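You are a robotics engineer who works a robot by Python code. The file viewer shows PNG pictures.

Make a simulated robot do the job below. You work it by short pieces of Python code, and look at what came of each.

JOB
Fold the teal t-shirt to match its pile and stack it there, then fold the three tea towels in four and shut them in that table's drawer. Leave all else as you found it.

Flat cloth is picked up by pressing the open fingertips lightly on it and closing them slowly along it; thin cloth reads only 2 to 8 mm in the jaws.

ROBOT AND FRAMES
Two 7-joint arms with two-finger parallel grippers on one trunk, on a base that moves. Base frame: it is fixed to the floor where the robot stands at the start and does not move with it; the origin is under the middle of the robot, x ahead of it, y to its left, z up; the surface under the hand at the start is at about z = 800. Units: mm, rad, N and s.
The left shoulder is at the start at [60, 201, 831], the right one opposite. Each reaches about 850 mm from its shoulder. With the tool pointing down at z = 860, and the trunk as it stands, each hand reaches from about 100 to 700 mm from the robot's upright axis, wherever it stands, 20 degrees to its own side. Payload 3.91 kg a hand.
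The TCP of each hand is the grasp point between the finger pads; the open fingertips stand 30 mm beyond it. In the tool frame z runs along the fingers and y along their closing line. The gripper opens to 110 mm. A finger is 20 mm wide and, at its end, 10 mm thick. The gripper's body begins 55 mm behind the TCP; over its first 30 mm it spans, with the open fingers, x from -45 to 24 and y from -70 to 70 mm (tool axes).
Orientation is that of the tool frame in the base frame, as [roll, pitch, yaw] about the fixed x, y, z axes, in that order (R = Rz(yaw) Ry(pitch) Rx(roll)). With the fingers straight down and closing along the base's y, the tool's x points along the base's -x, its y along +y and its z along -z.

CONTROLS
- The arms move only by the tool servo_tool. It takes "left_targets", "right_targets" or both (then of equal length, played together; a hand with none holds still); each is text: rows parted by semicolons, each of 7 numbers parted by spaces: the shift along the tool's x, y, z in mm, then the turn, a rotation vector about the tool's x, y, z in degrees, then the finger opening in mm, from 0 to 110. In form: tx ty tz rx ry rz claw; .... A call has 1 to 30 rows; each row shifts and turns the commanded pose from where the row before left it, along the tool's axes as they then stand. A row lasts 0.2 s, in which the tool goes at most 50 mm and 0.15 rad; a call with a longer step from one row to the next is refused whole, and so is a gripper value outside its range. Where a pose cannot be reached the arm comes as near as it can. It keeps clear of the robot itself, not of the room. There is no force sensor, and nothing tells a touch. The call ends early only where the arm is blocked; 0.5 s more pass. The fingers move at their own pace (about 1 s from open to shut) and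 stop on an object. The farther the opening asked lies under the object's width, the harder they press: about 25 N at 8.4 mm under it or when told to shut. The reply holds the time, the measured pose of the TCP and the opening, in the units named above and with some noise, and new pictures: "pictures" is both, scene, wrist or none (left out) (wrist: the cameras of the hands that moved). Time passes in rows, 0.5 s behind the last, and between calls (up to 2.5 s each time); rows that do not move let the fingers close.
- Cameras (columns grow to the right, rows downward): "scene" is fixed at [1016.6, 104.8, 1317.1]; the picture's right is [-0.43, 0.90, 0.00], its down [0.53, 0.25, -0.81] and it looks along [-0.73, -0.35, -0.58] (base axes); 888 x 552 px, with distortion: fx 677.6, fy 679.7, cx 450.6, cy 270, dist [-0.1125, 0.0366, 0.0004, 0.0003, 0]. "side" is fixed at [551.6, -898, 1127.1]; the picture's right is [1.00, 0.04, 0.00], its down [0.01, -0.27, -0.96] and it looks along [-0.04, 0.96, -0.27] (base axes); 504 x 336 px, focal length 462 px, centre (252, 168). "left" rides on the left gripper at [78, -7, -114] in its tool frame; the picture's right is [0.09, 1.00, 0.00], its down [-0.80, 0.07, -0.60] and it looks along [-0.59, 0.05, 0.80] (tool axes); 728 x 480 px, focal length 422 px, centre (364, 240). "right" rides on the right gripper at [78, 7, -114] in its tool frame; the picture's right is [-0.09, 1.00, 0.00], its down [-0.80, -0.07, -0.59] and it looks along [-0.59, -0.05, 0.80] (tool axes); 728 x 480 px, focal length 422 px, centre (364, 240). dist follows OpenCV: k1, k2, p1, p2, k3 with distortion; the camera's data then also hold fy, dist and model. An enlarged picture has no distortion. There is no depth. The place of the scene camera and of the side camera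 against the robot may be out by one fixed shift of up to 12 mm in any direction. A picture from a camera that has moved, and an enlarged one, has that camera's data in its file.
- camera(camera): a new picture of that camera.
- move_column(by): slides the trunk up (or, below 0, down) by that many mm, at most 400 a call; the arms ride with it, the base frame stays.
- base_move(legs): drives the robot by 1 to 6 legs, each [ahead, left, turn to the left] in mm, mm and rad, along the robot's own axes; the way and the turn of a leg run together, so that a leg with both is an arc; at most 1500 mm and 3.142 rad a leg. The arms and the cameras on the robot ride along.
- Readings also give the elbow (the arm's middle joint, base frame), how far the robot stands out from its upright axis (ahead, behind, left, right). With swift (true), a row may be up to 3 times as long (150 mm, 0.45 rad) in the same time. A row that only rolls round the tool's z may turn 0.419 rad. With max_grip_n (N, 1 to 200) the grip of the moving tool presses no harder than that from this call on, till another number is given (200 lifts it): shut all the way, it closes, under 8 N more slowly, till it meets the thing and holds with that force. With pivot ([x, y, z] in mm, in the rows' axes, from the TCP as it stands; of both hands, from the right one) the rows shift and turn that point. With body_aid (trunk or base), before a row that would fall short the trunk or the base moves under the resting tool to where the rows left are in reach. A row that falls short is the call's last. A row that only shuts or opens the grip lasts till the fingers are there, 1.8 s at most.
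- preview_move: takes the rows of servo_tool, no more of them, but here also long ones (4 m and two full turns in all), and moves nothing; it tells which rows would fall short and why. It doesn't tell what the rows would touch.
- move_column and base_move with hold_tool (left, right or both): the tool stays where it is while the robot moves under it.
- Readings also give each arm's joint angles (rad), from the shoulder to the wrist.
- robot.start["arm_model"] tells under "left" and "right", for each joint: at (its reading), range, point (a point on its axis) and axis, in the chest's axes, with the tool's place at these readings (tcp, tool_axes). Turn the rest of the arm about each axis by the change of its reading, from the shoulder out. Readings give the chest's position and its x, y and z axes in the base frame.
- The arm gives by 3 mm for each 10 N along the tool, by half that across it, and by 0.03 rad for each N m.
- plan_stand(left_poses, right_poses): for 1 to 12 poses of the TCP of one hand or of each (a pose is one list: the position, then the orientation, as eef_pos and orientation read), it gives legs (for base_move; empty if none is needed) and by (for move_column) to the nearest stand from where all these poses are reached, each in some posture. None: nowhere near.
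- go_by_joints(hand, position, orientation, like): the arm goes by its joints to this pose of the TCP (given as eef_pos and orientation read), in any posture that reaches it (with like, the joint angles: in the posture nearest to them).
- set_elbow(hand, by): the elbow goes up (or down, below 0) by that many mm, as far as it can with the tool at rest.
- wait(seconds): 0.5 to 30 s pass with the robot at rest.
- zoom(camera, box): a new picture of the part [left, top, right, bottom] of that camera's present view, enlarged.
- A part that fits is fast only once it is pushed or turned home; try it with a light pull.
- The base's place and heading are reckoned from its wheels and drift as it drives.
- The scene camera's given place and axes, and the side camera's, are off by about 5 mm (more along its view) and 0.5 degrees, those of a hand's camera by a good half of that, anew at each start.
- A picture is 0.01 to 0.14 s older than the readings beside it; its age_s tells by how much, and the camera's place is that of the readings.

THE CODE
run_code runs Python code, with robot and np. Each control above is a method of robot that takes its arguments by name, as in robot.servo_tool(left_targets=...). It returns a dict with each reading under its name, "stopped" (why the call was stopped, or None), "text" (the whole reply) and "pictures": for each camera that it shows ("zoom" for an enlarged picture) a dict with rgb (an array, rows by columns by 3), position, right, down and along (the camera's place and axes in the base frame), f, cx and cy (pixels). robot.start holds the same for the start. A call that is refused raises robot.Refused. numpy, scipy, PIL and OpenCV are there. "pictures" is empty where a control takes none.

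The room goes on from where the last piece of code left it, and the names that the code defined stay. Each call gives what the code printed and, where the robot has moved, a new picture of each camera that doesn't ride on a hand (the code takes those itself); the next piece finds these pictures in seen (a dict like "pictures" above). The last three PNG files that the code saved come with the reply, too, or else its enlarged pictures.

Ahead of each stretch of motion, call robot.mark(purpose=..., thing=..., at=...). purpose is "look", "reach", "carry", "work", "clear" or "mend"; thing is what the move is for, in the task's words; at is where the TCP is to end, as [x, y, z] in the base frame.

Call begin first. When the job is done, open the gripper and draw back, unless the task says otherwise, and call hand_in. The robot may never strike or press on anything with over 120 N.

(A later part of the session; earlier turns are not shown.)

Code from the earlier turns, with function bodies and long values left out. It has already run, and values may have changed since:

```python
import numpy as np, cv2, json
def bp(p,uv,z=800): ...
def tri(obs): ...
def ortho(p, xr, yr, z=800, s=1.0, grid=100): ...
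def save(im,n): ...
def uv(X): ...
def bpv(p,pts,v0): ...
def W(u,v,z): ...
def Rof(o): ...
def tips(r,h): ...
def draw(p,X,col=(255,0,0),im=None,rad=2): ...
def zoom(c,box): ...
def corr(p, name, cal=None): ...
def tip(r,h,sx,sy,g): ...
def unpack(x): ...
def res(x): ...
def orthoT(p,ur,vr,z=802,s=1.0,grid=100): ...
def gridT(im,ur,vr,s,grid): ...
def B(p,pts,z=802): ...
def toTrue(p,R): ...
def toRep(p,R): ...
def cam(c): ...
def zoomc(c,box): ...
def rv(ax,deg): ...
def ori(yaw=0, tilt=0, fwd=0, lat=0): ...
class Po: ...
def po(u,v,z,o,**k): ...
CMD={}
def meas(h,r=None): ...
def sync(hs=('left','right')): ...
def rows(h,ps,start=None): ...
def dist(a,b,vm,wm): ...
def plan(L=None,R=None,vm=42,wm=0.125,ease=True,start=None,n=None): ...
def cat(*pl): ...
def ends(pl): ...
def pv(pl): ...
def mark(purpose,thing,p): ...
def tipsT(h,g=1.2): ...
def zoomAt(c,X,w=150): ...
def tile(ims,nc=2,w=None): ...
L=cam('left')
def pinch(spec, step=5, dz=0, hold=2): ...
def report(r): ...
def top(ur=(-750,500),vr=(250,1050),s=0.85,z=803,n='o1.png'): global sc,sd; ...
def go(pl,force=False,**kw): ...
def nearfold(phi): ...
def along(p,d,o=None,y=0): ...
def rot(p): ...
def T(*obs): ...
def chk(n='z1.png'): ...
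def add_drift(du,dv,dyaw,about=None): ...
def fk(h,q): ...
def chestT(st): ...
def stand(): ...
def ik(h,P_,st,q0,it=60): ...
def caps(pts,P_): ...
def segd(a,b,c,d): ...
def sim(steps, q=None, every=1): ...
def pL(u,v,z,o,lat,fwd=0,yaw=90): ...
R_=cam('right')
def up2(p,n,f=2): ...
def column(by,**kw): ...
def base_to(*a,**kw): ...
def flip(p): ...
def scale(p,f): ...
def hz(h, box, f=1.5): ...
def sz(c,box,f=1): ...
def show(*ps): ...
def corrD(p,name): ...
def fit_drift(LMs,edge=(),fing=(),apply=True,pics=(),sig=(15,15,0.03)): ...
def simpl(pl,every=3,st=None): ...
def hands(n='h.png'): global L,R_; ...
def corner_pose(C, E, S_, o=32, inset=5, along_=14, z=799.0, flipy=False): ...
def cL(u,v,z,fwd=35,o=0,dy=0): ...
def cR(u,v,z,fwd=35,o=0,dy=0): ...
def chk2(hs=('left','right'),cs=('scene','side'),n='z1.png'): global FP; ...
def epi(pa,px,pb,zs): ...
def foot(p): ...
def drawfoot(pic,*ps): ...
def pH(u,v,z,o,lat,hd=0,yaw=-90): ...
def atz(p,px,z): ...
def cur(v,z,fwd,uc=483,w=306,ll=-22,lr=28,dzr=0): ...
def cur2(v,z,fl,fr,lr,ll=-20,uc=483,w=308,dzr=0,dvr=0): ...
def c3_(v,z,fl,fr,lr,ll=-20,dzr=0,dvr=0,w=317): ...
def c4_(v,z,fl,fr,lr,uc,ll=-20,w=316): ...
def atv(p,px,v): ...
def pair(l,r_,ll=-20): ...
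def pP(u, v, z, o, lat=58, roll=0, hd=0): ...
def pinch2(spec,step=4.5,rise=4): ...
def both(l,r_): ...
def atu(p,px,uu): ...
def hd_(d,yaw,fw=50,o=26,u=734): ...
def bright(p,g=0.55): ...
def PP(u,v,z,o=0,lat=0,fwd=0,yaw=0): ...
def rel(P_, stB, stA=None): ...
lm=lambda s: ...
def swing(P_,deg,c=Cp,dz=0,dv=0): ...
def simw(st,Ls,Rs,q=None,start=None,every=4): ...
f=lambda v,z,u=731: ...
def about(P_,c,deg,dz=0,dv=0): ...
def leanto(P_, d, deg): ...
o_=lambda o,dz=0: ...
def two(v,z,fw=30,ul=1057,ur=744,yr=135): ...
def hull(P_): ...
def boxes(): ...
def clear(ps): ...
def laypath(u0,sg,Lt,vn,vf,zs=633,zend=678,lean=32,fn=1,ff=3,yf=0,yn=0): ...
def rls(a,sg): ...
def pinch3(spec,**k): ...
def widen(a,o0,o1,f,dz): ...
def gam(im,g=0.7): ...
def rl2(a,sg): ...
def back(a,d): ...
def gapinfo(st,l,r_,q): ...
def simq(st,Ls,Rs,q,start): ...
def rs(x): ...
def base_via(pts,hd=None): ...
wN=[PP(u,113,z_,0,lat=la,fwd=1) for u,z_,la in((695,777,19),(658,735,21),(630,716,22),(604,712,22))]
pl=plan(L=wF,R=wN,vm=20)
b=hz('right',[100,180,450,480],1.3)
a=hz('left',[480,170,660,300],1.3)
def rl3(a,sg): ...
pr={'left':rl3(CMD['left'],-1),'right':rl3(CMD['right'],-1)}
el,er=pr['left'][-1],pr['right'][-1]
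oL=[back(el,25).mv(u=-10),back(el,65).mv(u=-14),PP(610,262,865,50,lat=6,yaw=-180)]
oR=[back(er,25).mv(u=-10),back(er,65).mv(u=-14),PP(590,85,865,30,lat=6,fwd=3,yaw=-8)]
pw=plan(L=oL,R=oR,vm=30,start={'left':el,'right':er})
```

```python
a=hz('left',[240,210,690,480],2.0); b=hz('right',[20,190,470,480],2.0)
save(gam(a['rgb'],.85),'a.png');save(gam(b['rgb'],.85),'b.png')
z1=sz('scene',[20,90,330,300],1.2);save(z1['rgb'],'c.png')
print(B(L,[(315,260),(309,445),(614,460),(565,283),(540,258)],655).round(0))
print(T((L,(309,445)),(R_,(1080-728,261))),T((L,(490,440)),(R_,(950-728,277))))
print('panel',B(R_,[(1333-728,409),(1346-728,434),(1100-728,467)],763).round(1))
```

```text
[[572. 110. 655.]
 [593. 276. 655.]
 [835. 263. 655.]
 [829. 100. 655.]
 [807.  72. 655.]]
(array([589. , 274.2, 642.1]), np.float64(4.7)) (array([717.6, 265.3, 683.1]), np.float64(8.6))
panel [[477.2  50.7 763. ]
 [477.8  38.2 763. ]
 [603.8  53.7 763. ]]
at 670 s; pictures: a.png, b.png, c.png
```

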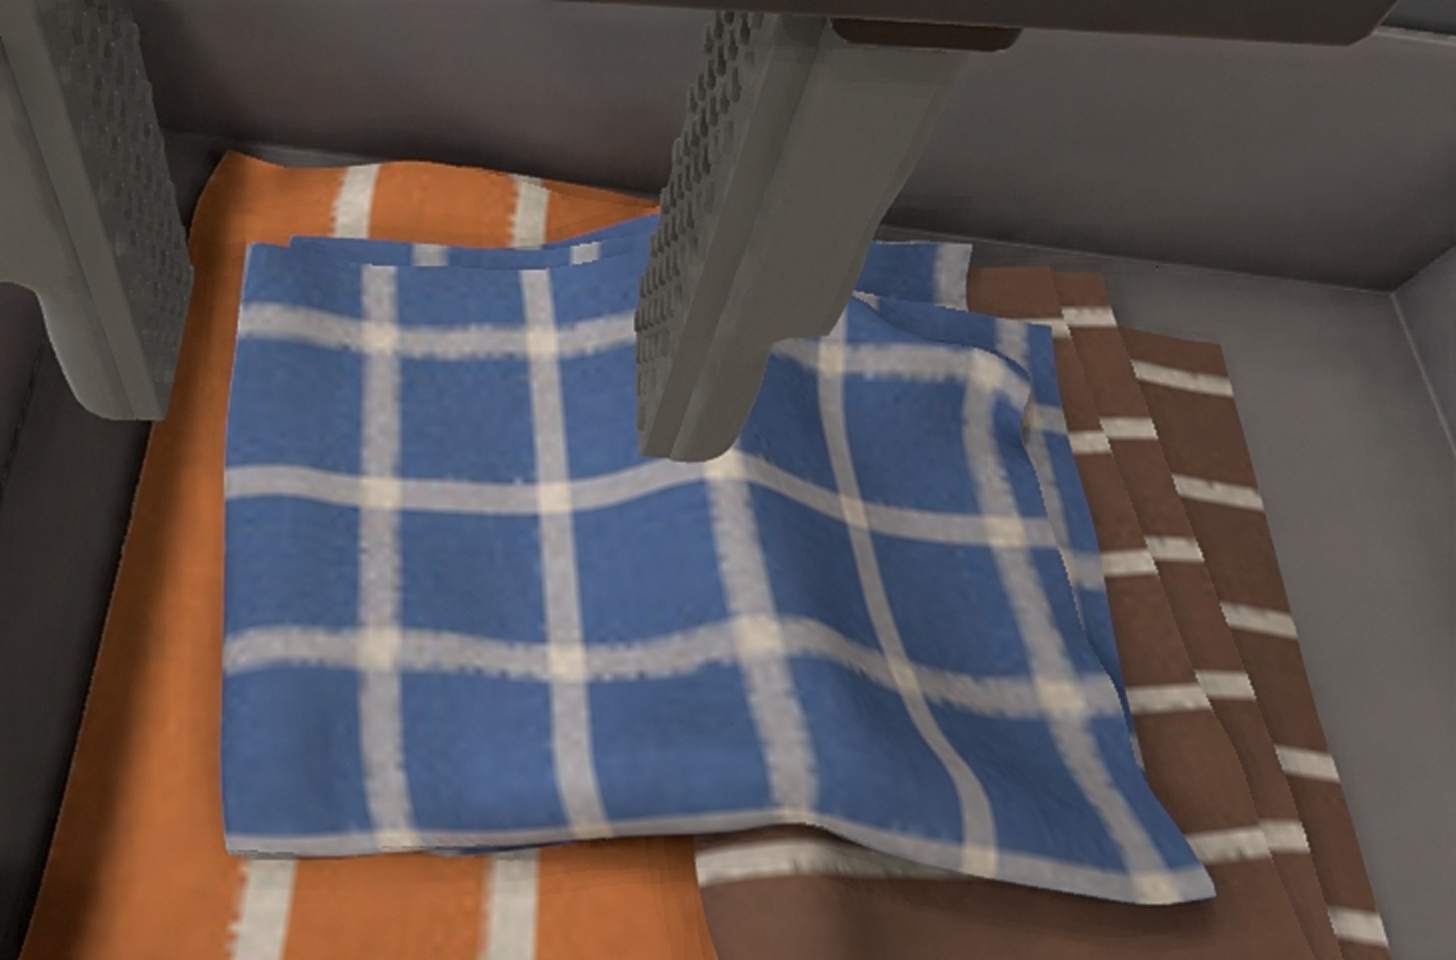

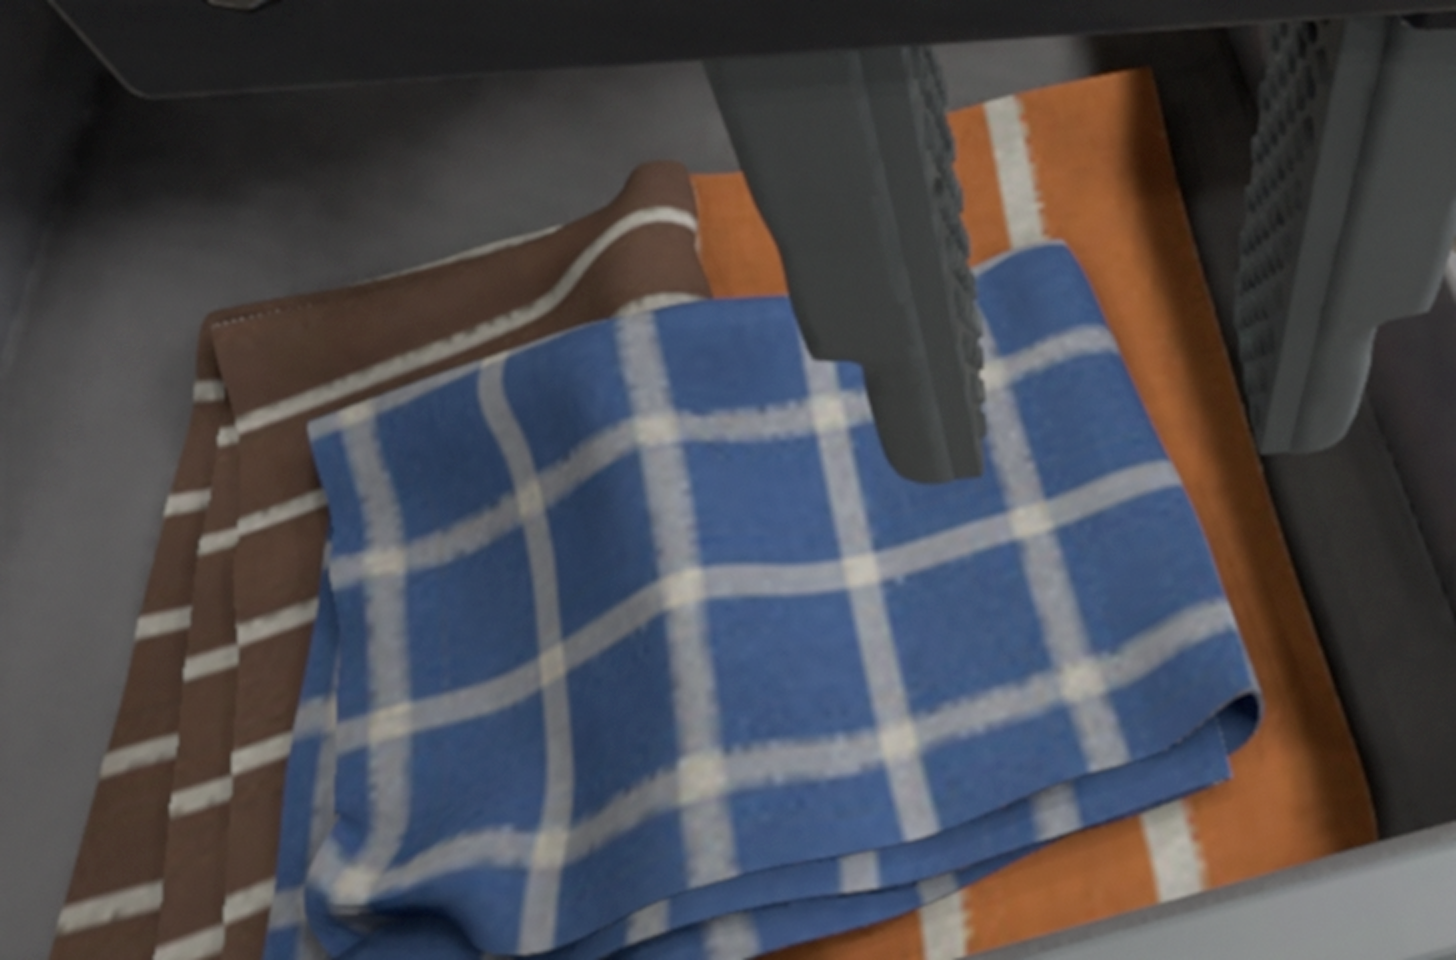

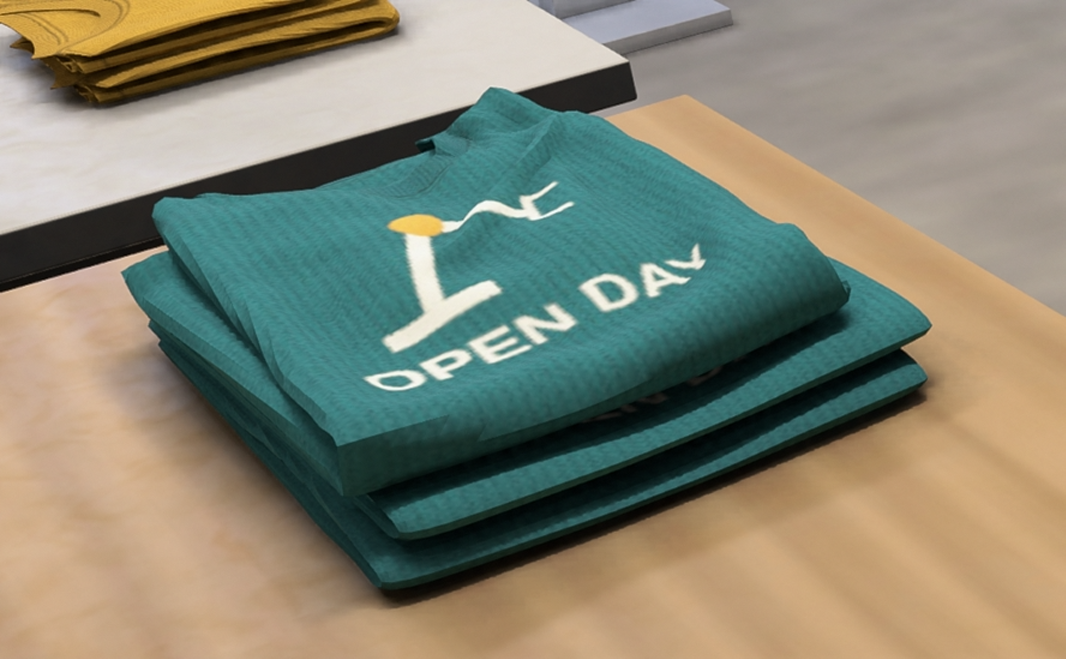

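```python
s0=PP(700,14,738,0,fwd=4)
aR=[PP(640,38,842,12,lat=3,fwd=4,yaw=-4),PP(690,12,790,0,fwd=4),s0]
aL=[PP(740,272,890,50,lat=4,yaw=-180),PP(860,275,905,50,lat=1,yaw=-180),PP(905,272,908,50,yaw=-180)]
pA=plan(L=aL,R=aR,vm=38)
push=[PP(700,40,738,0,fwd=6),PP(700,200,737,0,fwd=24),PP(700,330,735,0,fwd=39),PP(700,372,735,0,fwd=40)]
pB=plan(R=push,vm=24,start={'right':s0})
print(clear(pA['left']),clear(pA['right']));print(clear(pB['right']+[PP(700,386,735,0,fwd=40)]))
pl={'left':pA['left']+[aL[-1]]*len(pB['right']),'right':pA['right']+pB['right']}
simpl(pl);pv(pl)
```

```text
{'front': 226, 'wallR': 145, 'wallL': 158, 'floor': 233, 'table': 123} {'front': 11, 'wallR': 130, 'wallL': 204, 'floor': 109, 'table': 296}
{'front': 0, 'wallR': 130, 'wallL': 193, 'floor': 96, 'table': 10}
0  l e0 q[-0.2  1.2  0.2  1.3 -0.7  1.  -1.8] elb[ 846  213 1294] | r e0 q[-0.1  0.8  0.1  2.1 -0.9  0.4  0.7] elb[ 480  -57 1369] | gap 92
3  l e0 q[-0.1  0.9  0.2  1.7 -0.8  0.9 -1.8] elb[ 926  218 1343] | r e0 q[-0.5  0.9 -0.2  2.3 -1.2  0.1  1.1] elb[ 573  -15 1384] | gap 144
6  l e0 q[ 0.1  0.7  0.2  1.9 -0.8  0.7 -1.9] elb[1008  201 1378] | r e0 q[-1.   1.2 -0.6  2.3 -1.  -0.3  1.2] elb[ 766   14 1340] | gap 153
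9  l e0 q[ 0.3  0.5  0.2  2.1 -0.8  0.6 -2.1] elb[1062  177 1395] | r e0 q[-1.1  1.5 -0.5  2.2 -0.8 -0.5  1.2] elb[ 829   31 1254] | gap 90
12  l e0 q[ 0.3  0.5  0.2  2.1 -0.8  0.6 -2.1] elb[1062  177 1395] | r e0 q[-1.1  1.5 -0.6  2.1 -0.8 -0.4  1.2] elb[ 823   34 1256] | gap 96
15  l e0 q[ 0.3  0.5  0.2  2.1 -0.8  0.6 -2.1] elb[1062  177 1395] | r e0 q[-1.1  1.6 -0.6  2.  -0.7 -0.5  1.2] elb[ 826   36 1243] | gap 90
18  l e0 q[ 0.3  0.5  0.2  2.1 -0.8  0.6 -2.1] elb[1062  177 1395] | r e0 q[-1.1  1.6 -0.7  1.8 -0.6 -0.5  1.2] elb[ 830   41 1220] | gap 84
21  l e0 q[ 0.3  0.5  0.2  2.1 -0.8  0.6 -2.1] elb[1062  177 1395] | r e0 q[-1.1  1.7 -0.7  1.6 -0.5 -0.5  1.2] elb[ 832   47 1188] | gap 84
24  l e0 q[ 0.3  0.5  0.2  2.1 -0.8  0.6 -2.1] elb[1062  177 1395] | r e0 q[-1.   1.8 -0.8  1.4 -0.5 -0.4  1.2] elb[ 810   62 1165] | gap 79
25  l e0 q[ 0.3  0.5  0.2  2.1 -0.8  0.6 -2.1] elb[1062  177 1395] | r e0 q[-0.9  1.8 -0.8  1.3 -0.6 -0.4  1.2] elb[ 804   65 1164] | gap 76
preview(26): right hand would fall short: row 6, 7, 8, 9, 10 (row 6: the arm would meet the robot's body; short by 9.0 mm and 0.017 rad; another posture of the arm reaches the last pose; with body_aid the robot looks for a place from which the rows are in reach)
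at 670 s; pictures: scene, side
```

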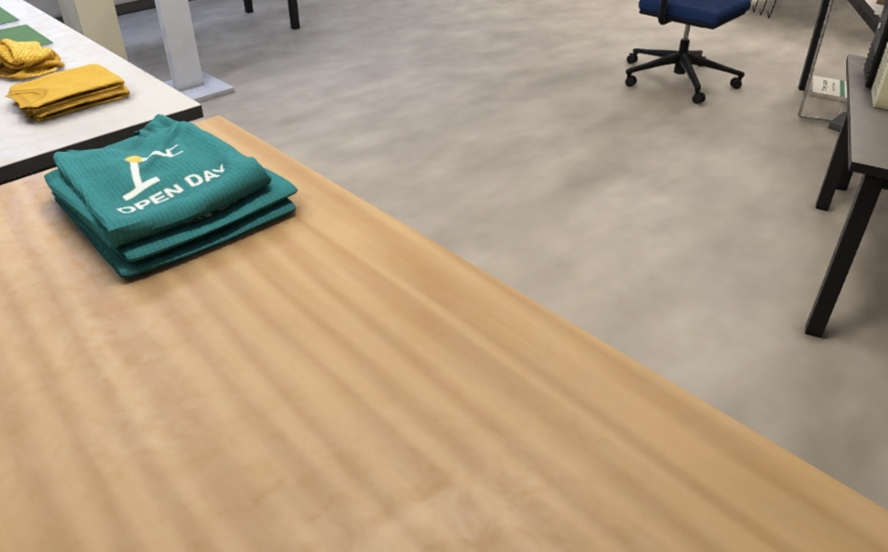

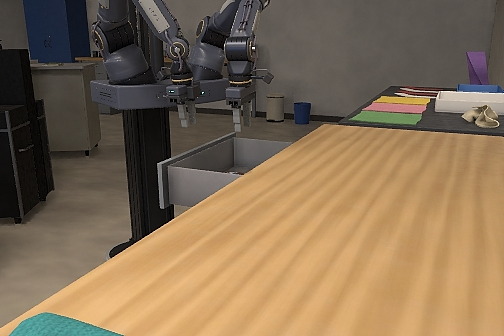

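```python
def mkpush(u0,yw,f0=3):
    s0=PP(u0,13,738,0,fwd=f0,yaw=yw)
    aR=[PP((588+u0)/2,36,838,12,lat=3,fwd=f0,yaw=(yw-8)/2),PP(u0-4,11,790,0,fwd=f0,yaw=yw),s0]
    pA=plan(L=aL,R=aR,vm=38)
    push=[PP(u0,40,738,0,fwd=f0+2,yaw=yw),PP(u0,200,737,0,fwd=24,yaw=yw/2),PP(u0,330,735,0,fwd=40),PP(u0,372,735,0,fwd=42)]
    pB=plan(R=push,vm=24,start={'right':s0})
    return pA,pB,{'left':pA['left']+[aL[-1]]*len(pB['right']),'right':pA['right']+pB['right']}
for u0,yw in((675,0),(675,15),(655,0),(655,15),(635,0)):
    pA,pB,pl=mkpush(u0,yw);print(u0,yw,end=' ');pv(pl)
simpl(mkpush(655,0)[2])
```

```text
675 0 preview(26): right hand would fall short: row 7, 8, 9 (row 7: the arm would meet the robot's body; short by 20.0 mm and 0.017 rad; the last pose is in reach with the trunk moved by -450.0 mm; with body_aid the robot looks for a place from which the rows are in reach)
675 15 preview(26): right hand would fall short: row 7, 8, 9 (row 7: the arm would meet the robot's body; short by 6.0 mm and 0.017 rad; the last pose is in reach with the trunk moved by -450.0 mm; with body_aid the robot looks for a place from which the rows are in reach)
655 0 preview(26): right hand would fall short: row 7, 8, 9 (row 7: the arm would meet the robot's body; short by 6.0 mm and 0.0 rad; the last pose is in reach with the trunk moved by -450.0 mm; with body_aid the robot looks for a place from which the rows are in reach)
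655 15 preview(26): every row is in reach
635 0 preview(26): every row is in reach
0  l e0 q[-0.2  1.2  0.2  1.3 -0.7  1.  -1.8] elb[ 846  213 1294] | r e0 q[-0.1  0.8  0.1  2.1 -0.9  0.4  0.7] elb[ 479  -57 1368] | gap 93
3  l e0 q[-0.1  0.9  0.2  1.7 -0.8  0.9 -1.8] elb[ 925  218 1343] | r e0 q[-0.4  0.9 -0.2  2.3 -1.2  0.2  1. ] elb[ 546  -20 1378] | gap 147
6  l e0 q[ 0.1  0.7  0.2  1.9 -0.8  0.7 -1.9] elb[1008  201 1378] | r e0 q[-0.9  1.2 -0.6  2.3 -1.1 -0.3  1.1] elb[ 726   28 1340] | gap 188
9  l e0 q[ 0.3  0.5  0.2  2.1 -0.8  0.6 -2.1] elb[1062  177 1395] | r e0 q[-0.9  1.5 -0.6  2.2 -0.8 -0.5  1.1] elb[ 781   57 1252] | gap 138
12  l e0 q[ 0.3  0.5  0.2  2.1 -0.8  0.6 -2.1] elb[1062  177 1395] | r e0 q[-0.9  1.5 -0.6  2.1 -0.8 -0.5  1.1] elb[ 776   57 1256] | gap 143
15  l e0 q[ 0.3  0.5  0.2  2.1 -0.8  0.6 -2.1] elb[1062  177 1395] | r e0 q[-0.9  1.5 -0.7  2.  -0.8 -0.5  1.1] elb[ 783   58 1245] | gap 136
18  l e0 q[ 0.3  0.5  0.2  2.1 -0.8  0.6 -2.1] elb[1062  177 1395] | r e0 q[-0.9  1.6 -0.7  1.8 -0.7 -0.5  1.1] elb[ 789   62 1223] | gap 128
21  l e0 q[ 0.3  0.5  0.2  2.1 -0.8  0.6 -2.1] elb[1062  177 1395] | r e0 q[-0.9  1.7 -0.8  1.6 -0.5 -0.5  1. ] elb[ 793   67 1192] | gap 125
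24  l e0 q[ 0.3  0.5  0.2  2.1 -0.8  0.6 -2.1] elb[1062  177 1395] | r e0 q[-0.9  1.8 -0.8  1.4 -0.5 -0.5  1.1] elb[ 780   76 1165] | gap 107
25  l e0 q[ 0.3  0.5  0.2  2.1 -0.8  0.6 -2.1] elb[1062  177 1395] | r e0 q[-0.9  1.8 -0.8  1.3 -0.5 -0.5  1.1] elb[ 776   77 1162] | gap 106
at 670 s; pictures: scene, side
```

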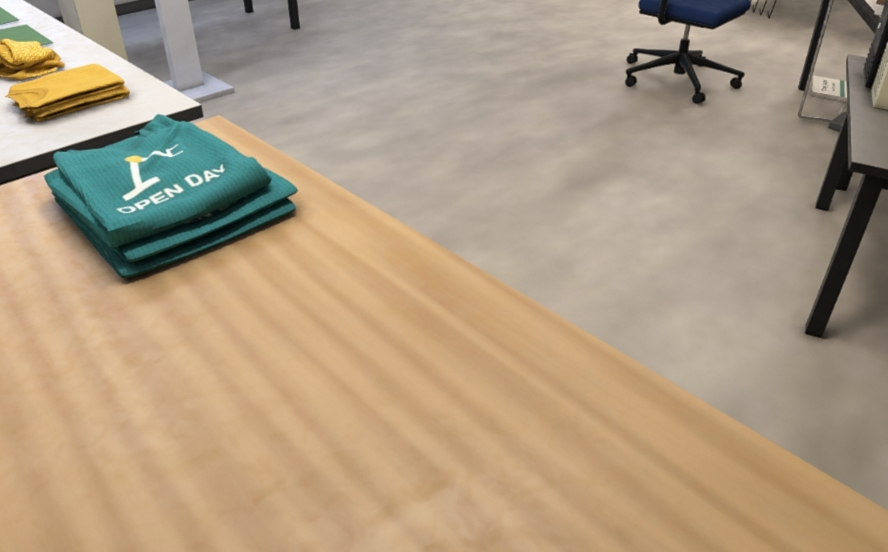

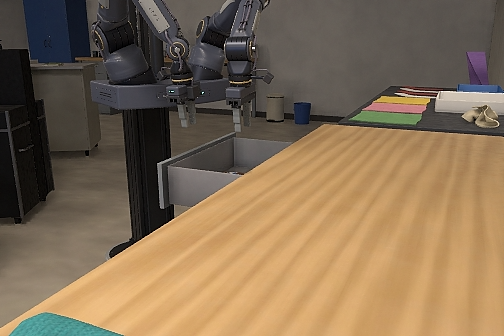

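```python
u0=645
s0=PP(u0,10,735,0,fwd=3,yaw=15)
aR=[PP(616,34,838,12,lat=3,fwd=3,yaw=4),PP(u0-4,9,790,0,fwd=3,yaw=15),s0]
pA=plan(L=aL,R=aR,vm=36)
push=[PP(u0,40,735,0,fwd=5,yaw=15),PP(u0,200,732,0,fwd=25,yaw=7),PP(u0,325,728,0,fwd=42),PP(u0,366,728,0,fwd=44)]
pB=plan(R=push,vm=22,start={'right':s0})
print(clear(pA['right']),clear(pB['right']+[PP(u0,387,728,0,fwd=44)]))
pv({'left':pA['left']+[aL[-1]]*len(pB['right']),'right':pA['right']+pB['right']})
mark('reach',"the table's drawer (its front)",s0)
r=go(pA)
hands(); z=sz('side',[120,70,300,220],1.6); save(z['rgb'],'z.png')
```

```text
{'front': 13, 'wallR': 109, 'wallL': 247, 'floor': 107, 'table': 297} {'front': 0, 'wallR': 74, 'wallL': 246, 'floor': 88, 'table': 15}
preview(27): every row is in reach
t 673.2 stopped None | chest [ 863.  -190.3 1144.7] hd -33.6
  left tip(u,v,z)=[903.7 270.9 907.1] dir=[ 0.004 -0.001 -1.   ] y=[-1.     0.004 -0.004] o=49.7 err [-1.3 -1.1 -0.9] elb [1057.6  238.4 1396. ] q [ 0.32  0.55  0.18  2.08 -0.82  0.63 -2.1 ]
  right tip(u,v,z)=[645.4  10.7 733. ] dir=[ 0.004  0.051 -0.999] y=[ 0.966 -0.257 -0.01 ] o=0.1 err [ 0.4  0.7 -2. ] elb [ 780.   106.5 1244.5] q [-0.91  1.54 -0.62  2.2  -0.82 -0.51  0.76]
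at 673 s; pictures: scene, side, h.png, z.png
```

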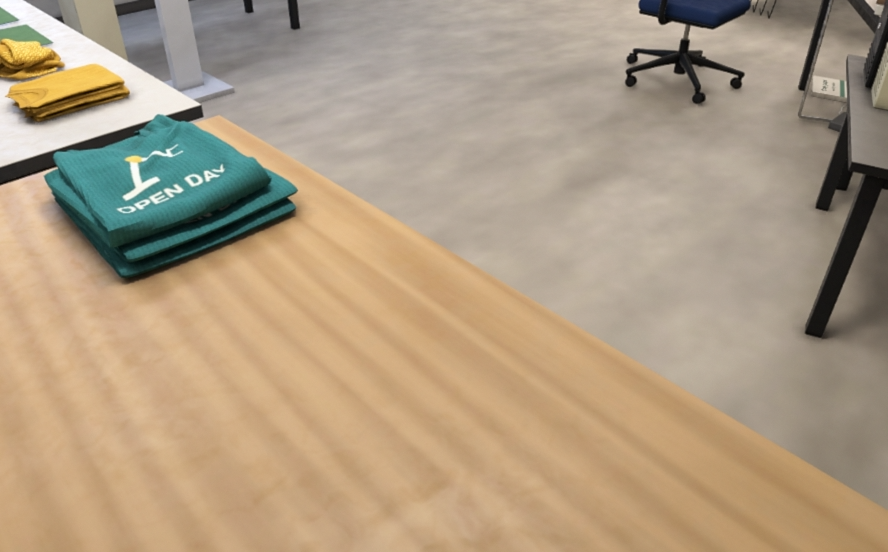

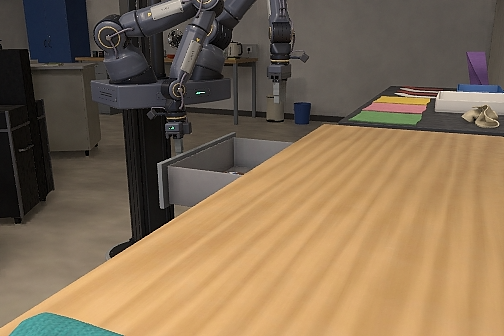

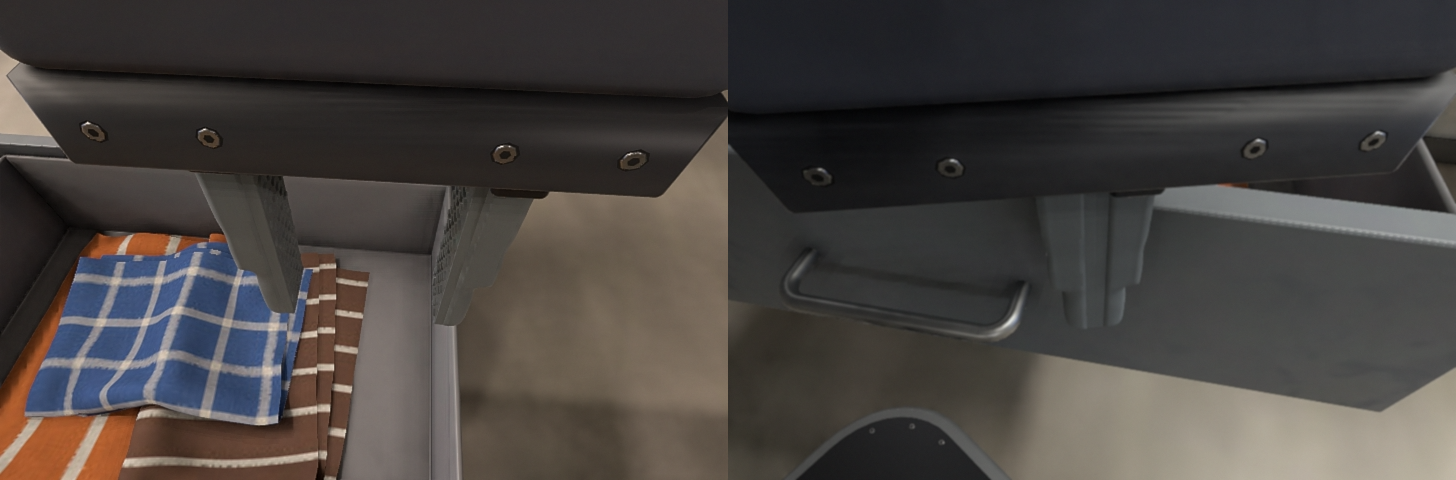

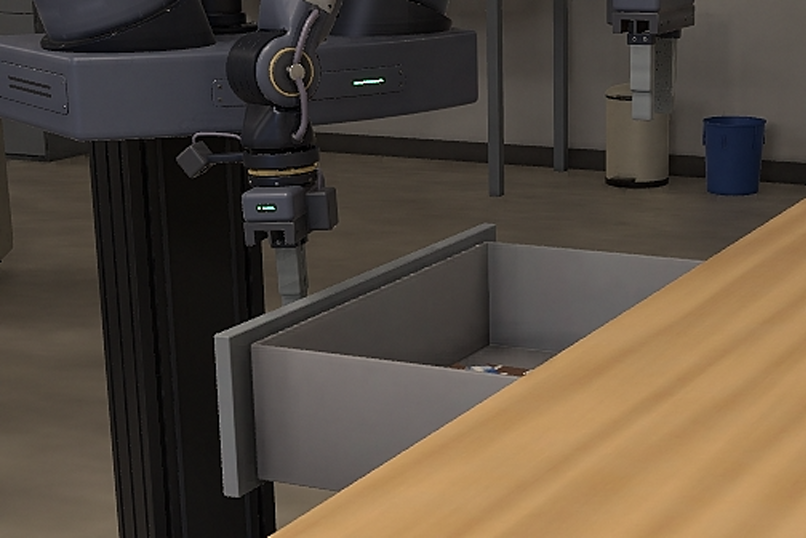

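```python
mark('work',"the table's drawer (push it shut)",PP(u0,383,728,0,fwd=44))
r=go(pB)
hands()
```

```text
t 677.1 stopped None | chest [ 862.5 -192.1 1145.3] hd -33.6
  left tip(u,v,z)=[903.7 270.9 907.3] dir=[ 0.004 -0.001 -1.   ] y=[-1.     0.004 -0.004] o=49.7 err [-1.3 -1.1 -0.7] elb [1057.6  238.4 1396. ] q [ 0.32  0.55  0.18  2.08 -0.82  0.62 -2.1 ]
  right tip(u,v,z)=[643.5 366.5 728.9] dir=[ 0.     0.694 -0.72 ] y=[1.    0.001 0.001] o=0.1 err [-1.5  0.5  0.9] elb [ 766.9  125.  1160.7] q [-0.8   1.78 -0.75  1.36 -0.37 -0.51  0.87]
at 677 s; pictures: scene, side, h.png
```

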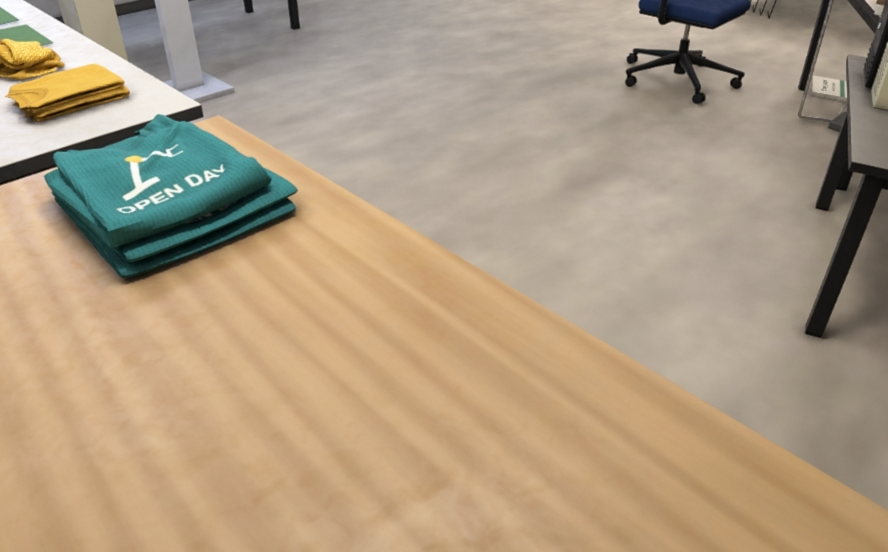

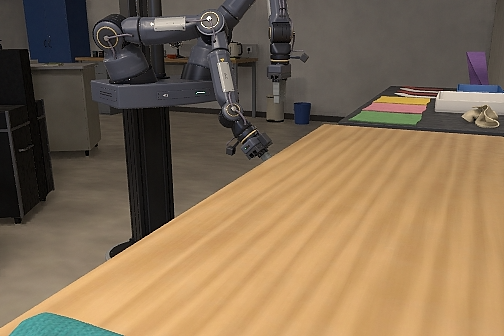

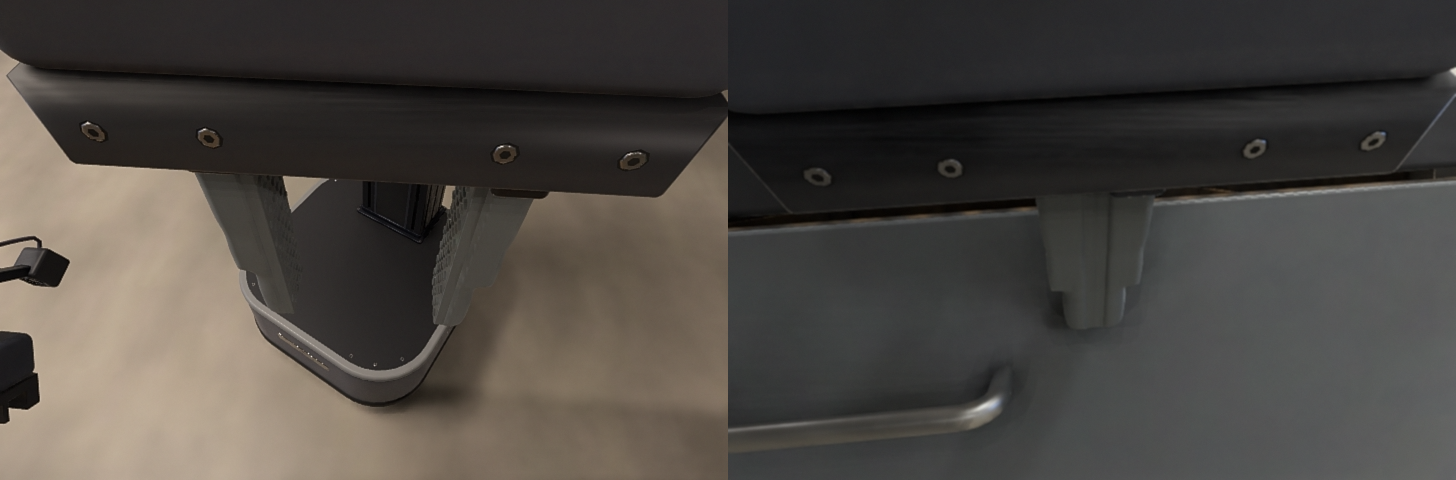

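```python
r=go(plan(R=[PP(u0,385,728,0,fwd=44)],vm=5))
hands()
print(uv(meas('right').tip))
```

```text
t 678.2 stopped None | chest [ 863.3 -193.1 1144.6] hd -33.6
  left tip(u,v,z)=[903.8 269.9 907.9] dir=[ 0.004  0.001 -1.   ] y=[-1.     0.002 -0.004] o=49.7 err [-1.2 -2.1 -0.1] elb [1054.4  243.  1396.2] q [ 0.32  0.55  0.18  2.08 -0.82  0.62 -2.1 ]
  right tip(u,v,z)=[644.  379.9 727.9] dir=[-0.002  0.688 -0.726] y=[ 1.     0.003 -0.   ] o=0.1 err [-1.  -5.1 -0.1] elb [ 753.   123.5 1162.2] q [-0.77  1.77 -0.73  1.3  -0.42 -0.45  0.89]
[[644.  379.9 727.9]]
at 678 s; pictures: scene, side, h.png
```

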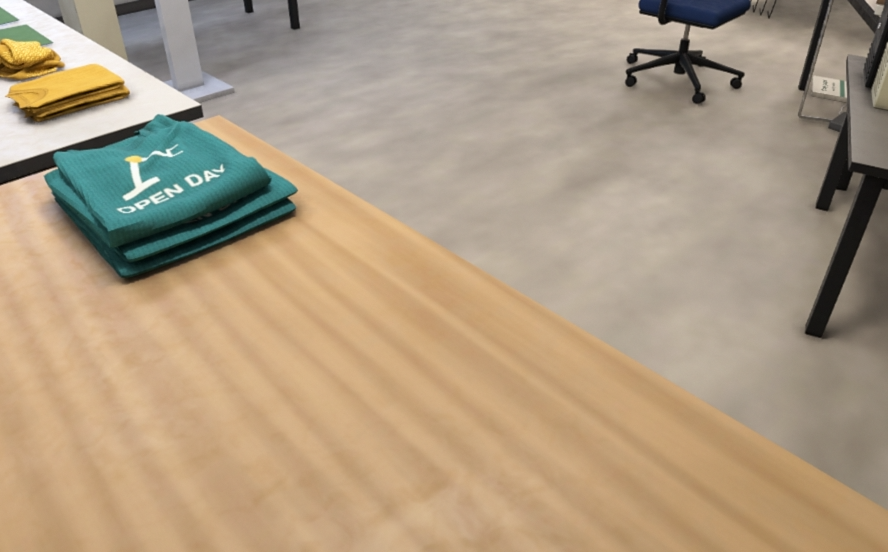

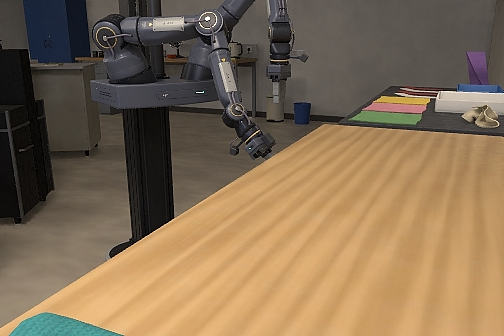

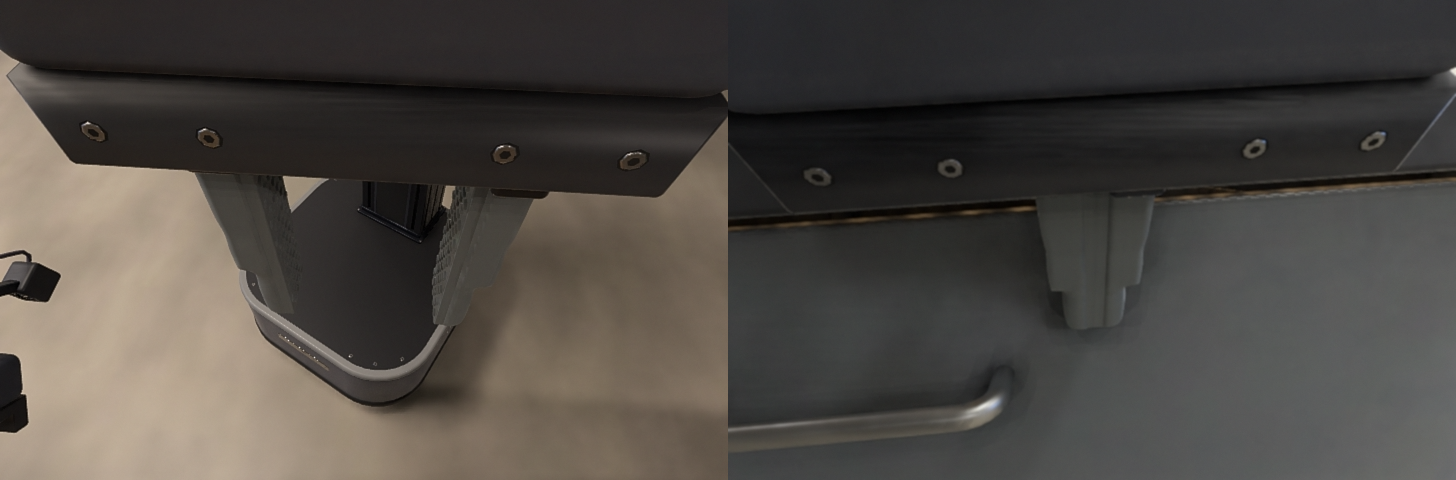

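```python
e=PP(630,205,815,70,fwd=38)
mark('clear',"the table's drawer",e)
r=go(plan(R=[PP(u0,360,733,0,fwd=44),PP(640,300,762,30,fwd=42),e],vm=34))
hands()
a=hz('right',[0,170,728,480],2.0);save(gam(a['rgb'],.8),'a.png')
```

```text
t 680.2 stopped None | chest [ 864.  -191.2 1142.9] hd -33.6
  left tip(u,v,z)=[904.5 269.8 907.8] dir=[ 0.004 -0.001 -1.   ] y=[-1.     0.002 -0.004] o=49.7 err [-0.5 -2.2 -0.2] elb [1056.4  241.7 1398.1] q [ 0.33  0.54  0.19  2.08 -0.82  0.63 -2.1 ]
  right tip(u,v,z)=[628.2 204.6 816.3] dir=[-0.002  0.617 -0.787] y=[ 1.     0.001 -0.002] o=69.7 err [-1.8 -0.4  1.3] elb [ 793.    91.1 1267.7] q [-0.99  1.48 -0.79  2.08 -0.43 -0.8   0.79]
at 680 s; pictures: scene, side, h.png, a.png
```

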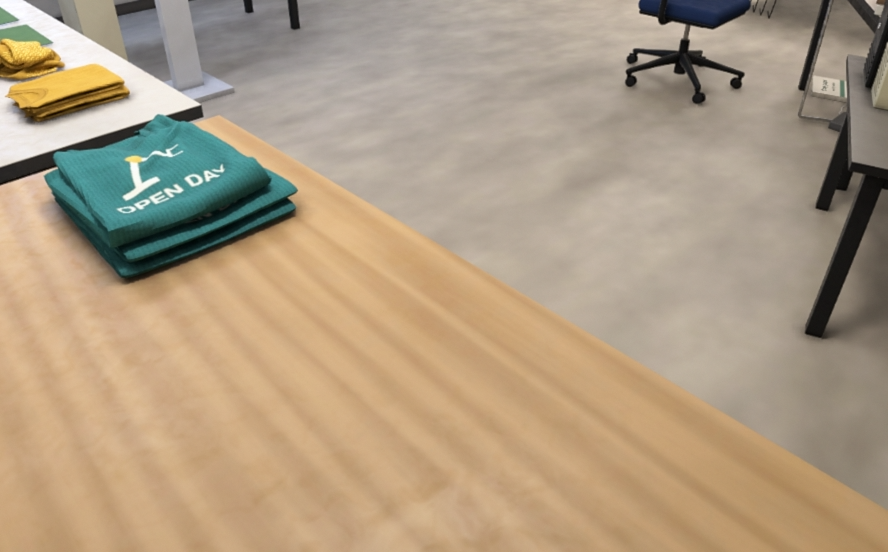

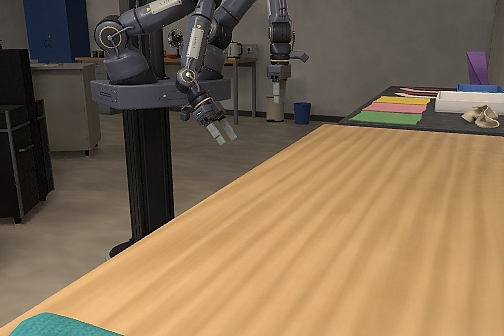

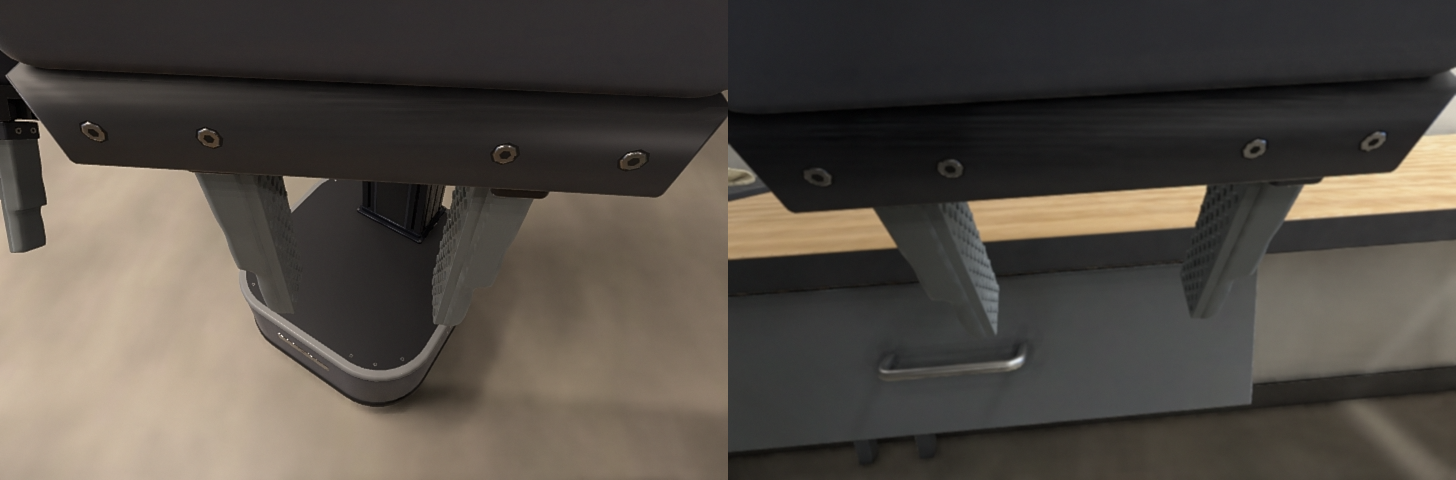

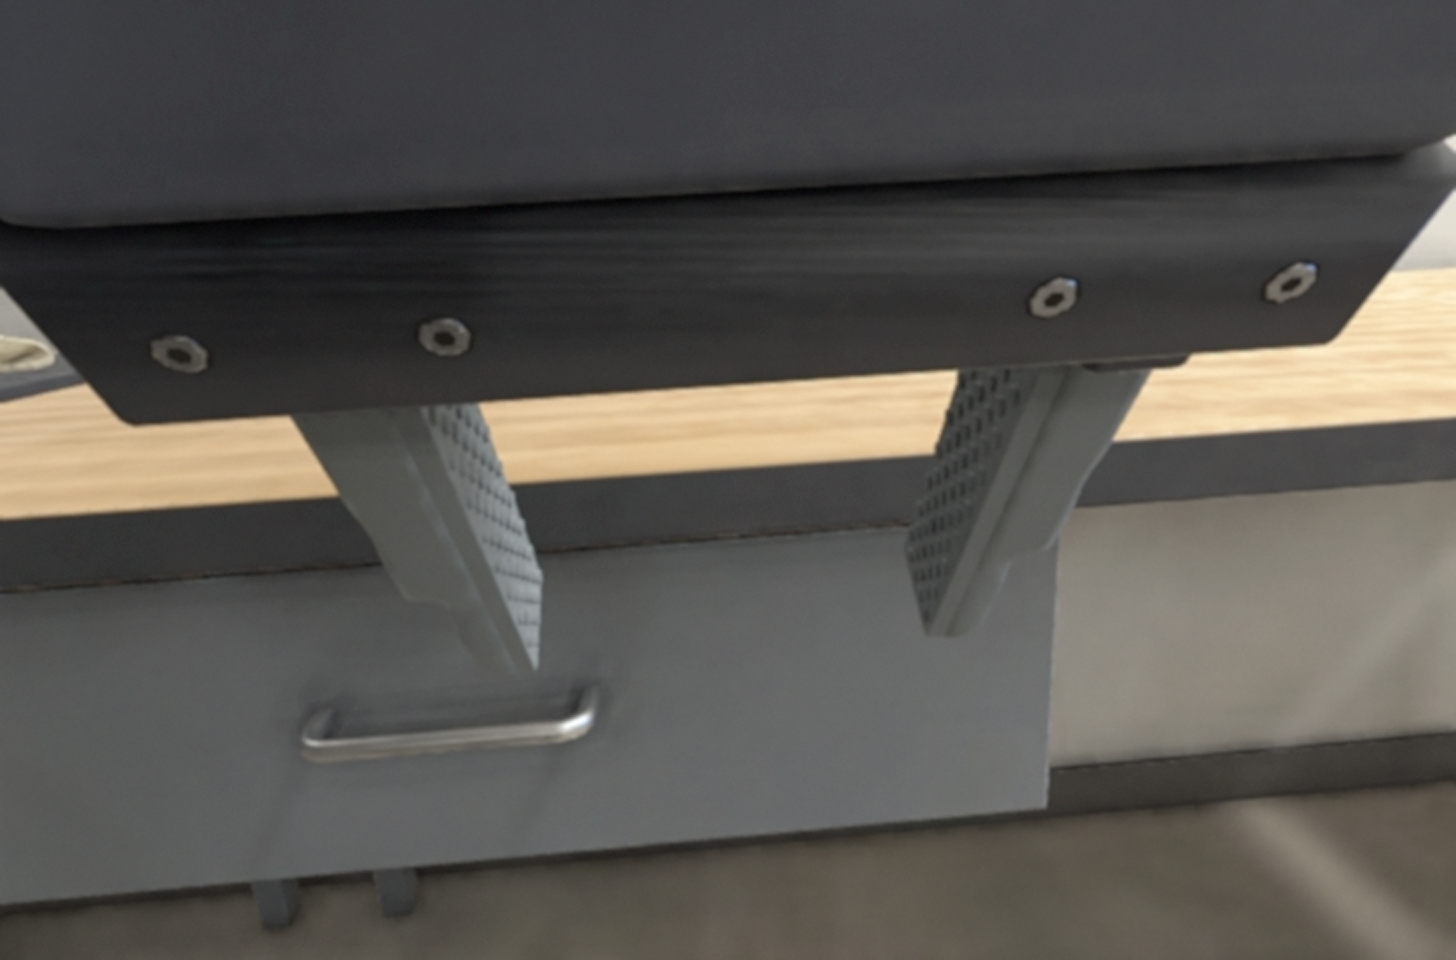

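```python
print('handle',B(R_,[(955-728,371)],700).round(1),'edge',B(R_,[(850-728,253),(1100-728,234),(1400-728,212)],799.5).round(1))
S=cam('scene');sd=cam('side');P0=robot.start['pictures']
save(np.vstack([tile([P0['scene']['rgb'],P0['side']['rgb']]),tile([S['rgb'],sd['rgb']])]),'cmp.png')
```

```text
handle [[734.2 359.3 700. ]] edge [[801.6 371.4 799.5]
 [612.2 377.4 799.5]
 [360.1 382.8 799.5]]
at 680 s; pictures: cmp.png
```

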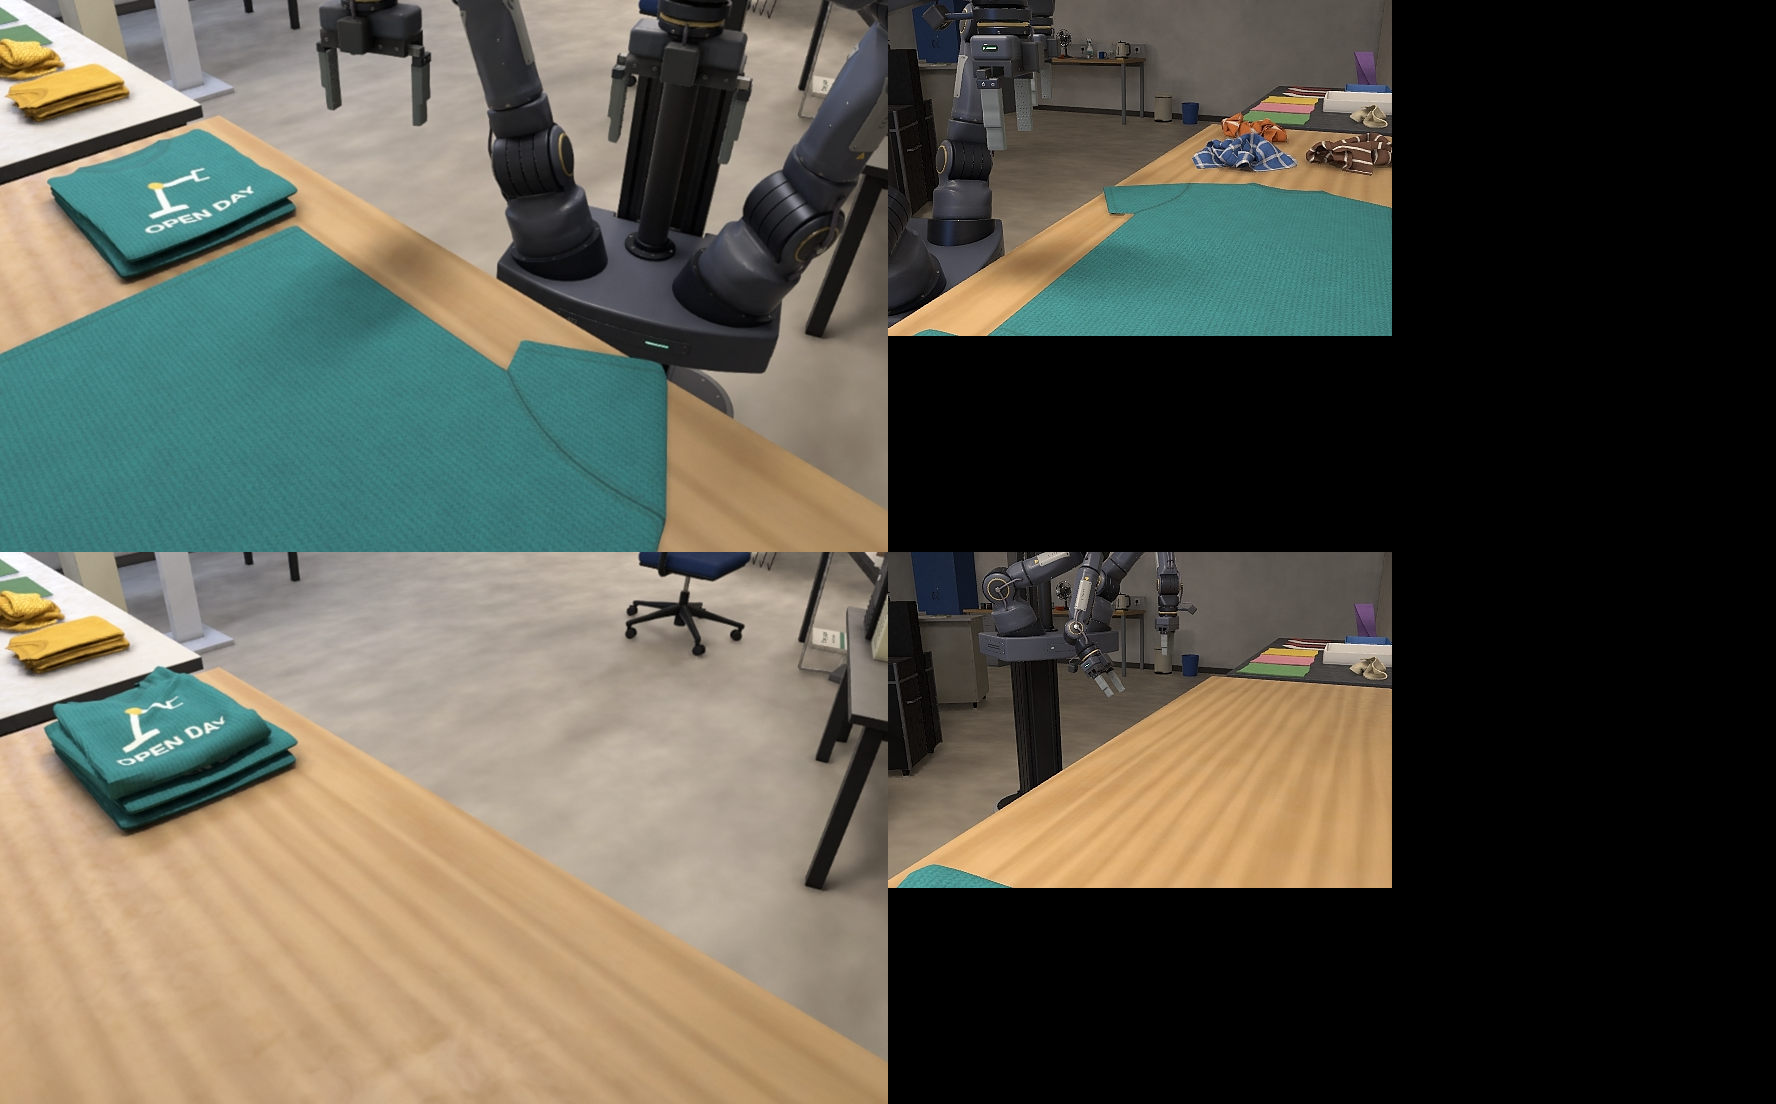

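Request:
hand_in()

```text
Handed in.
```

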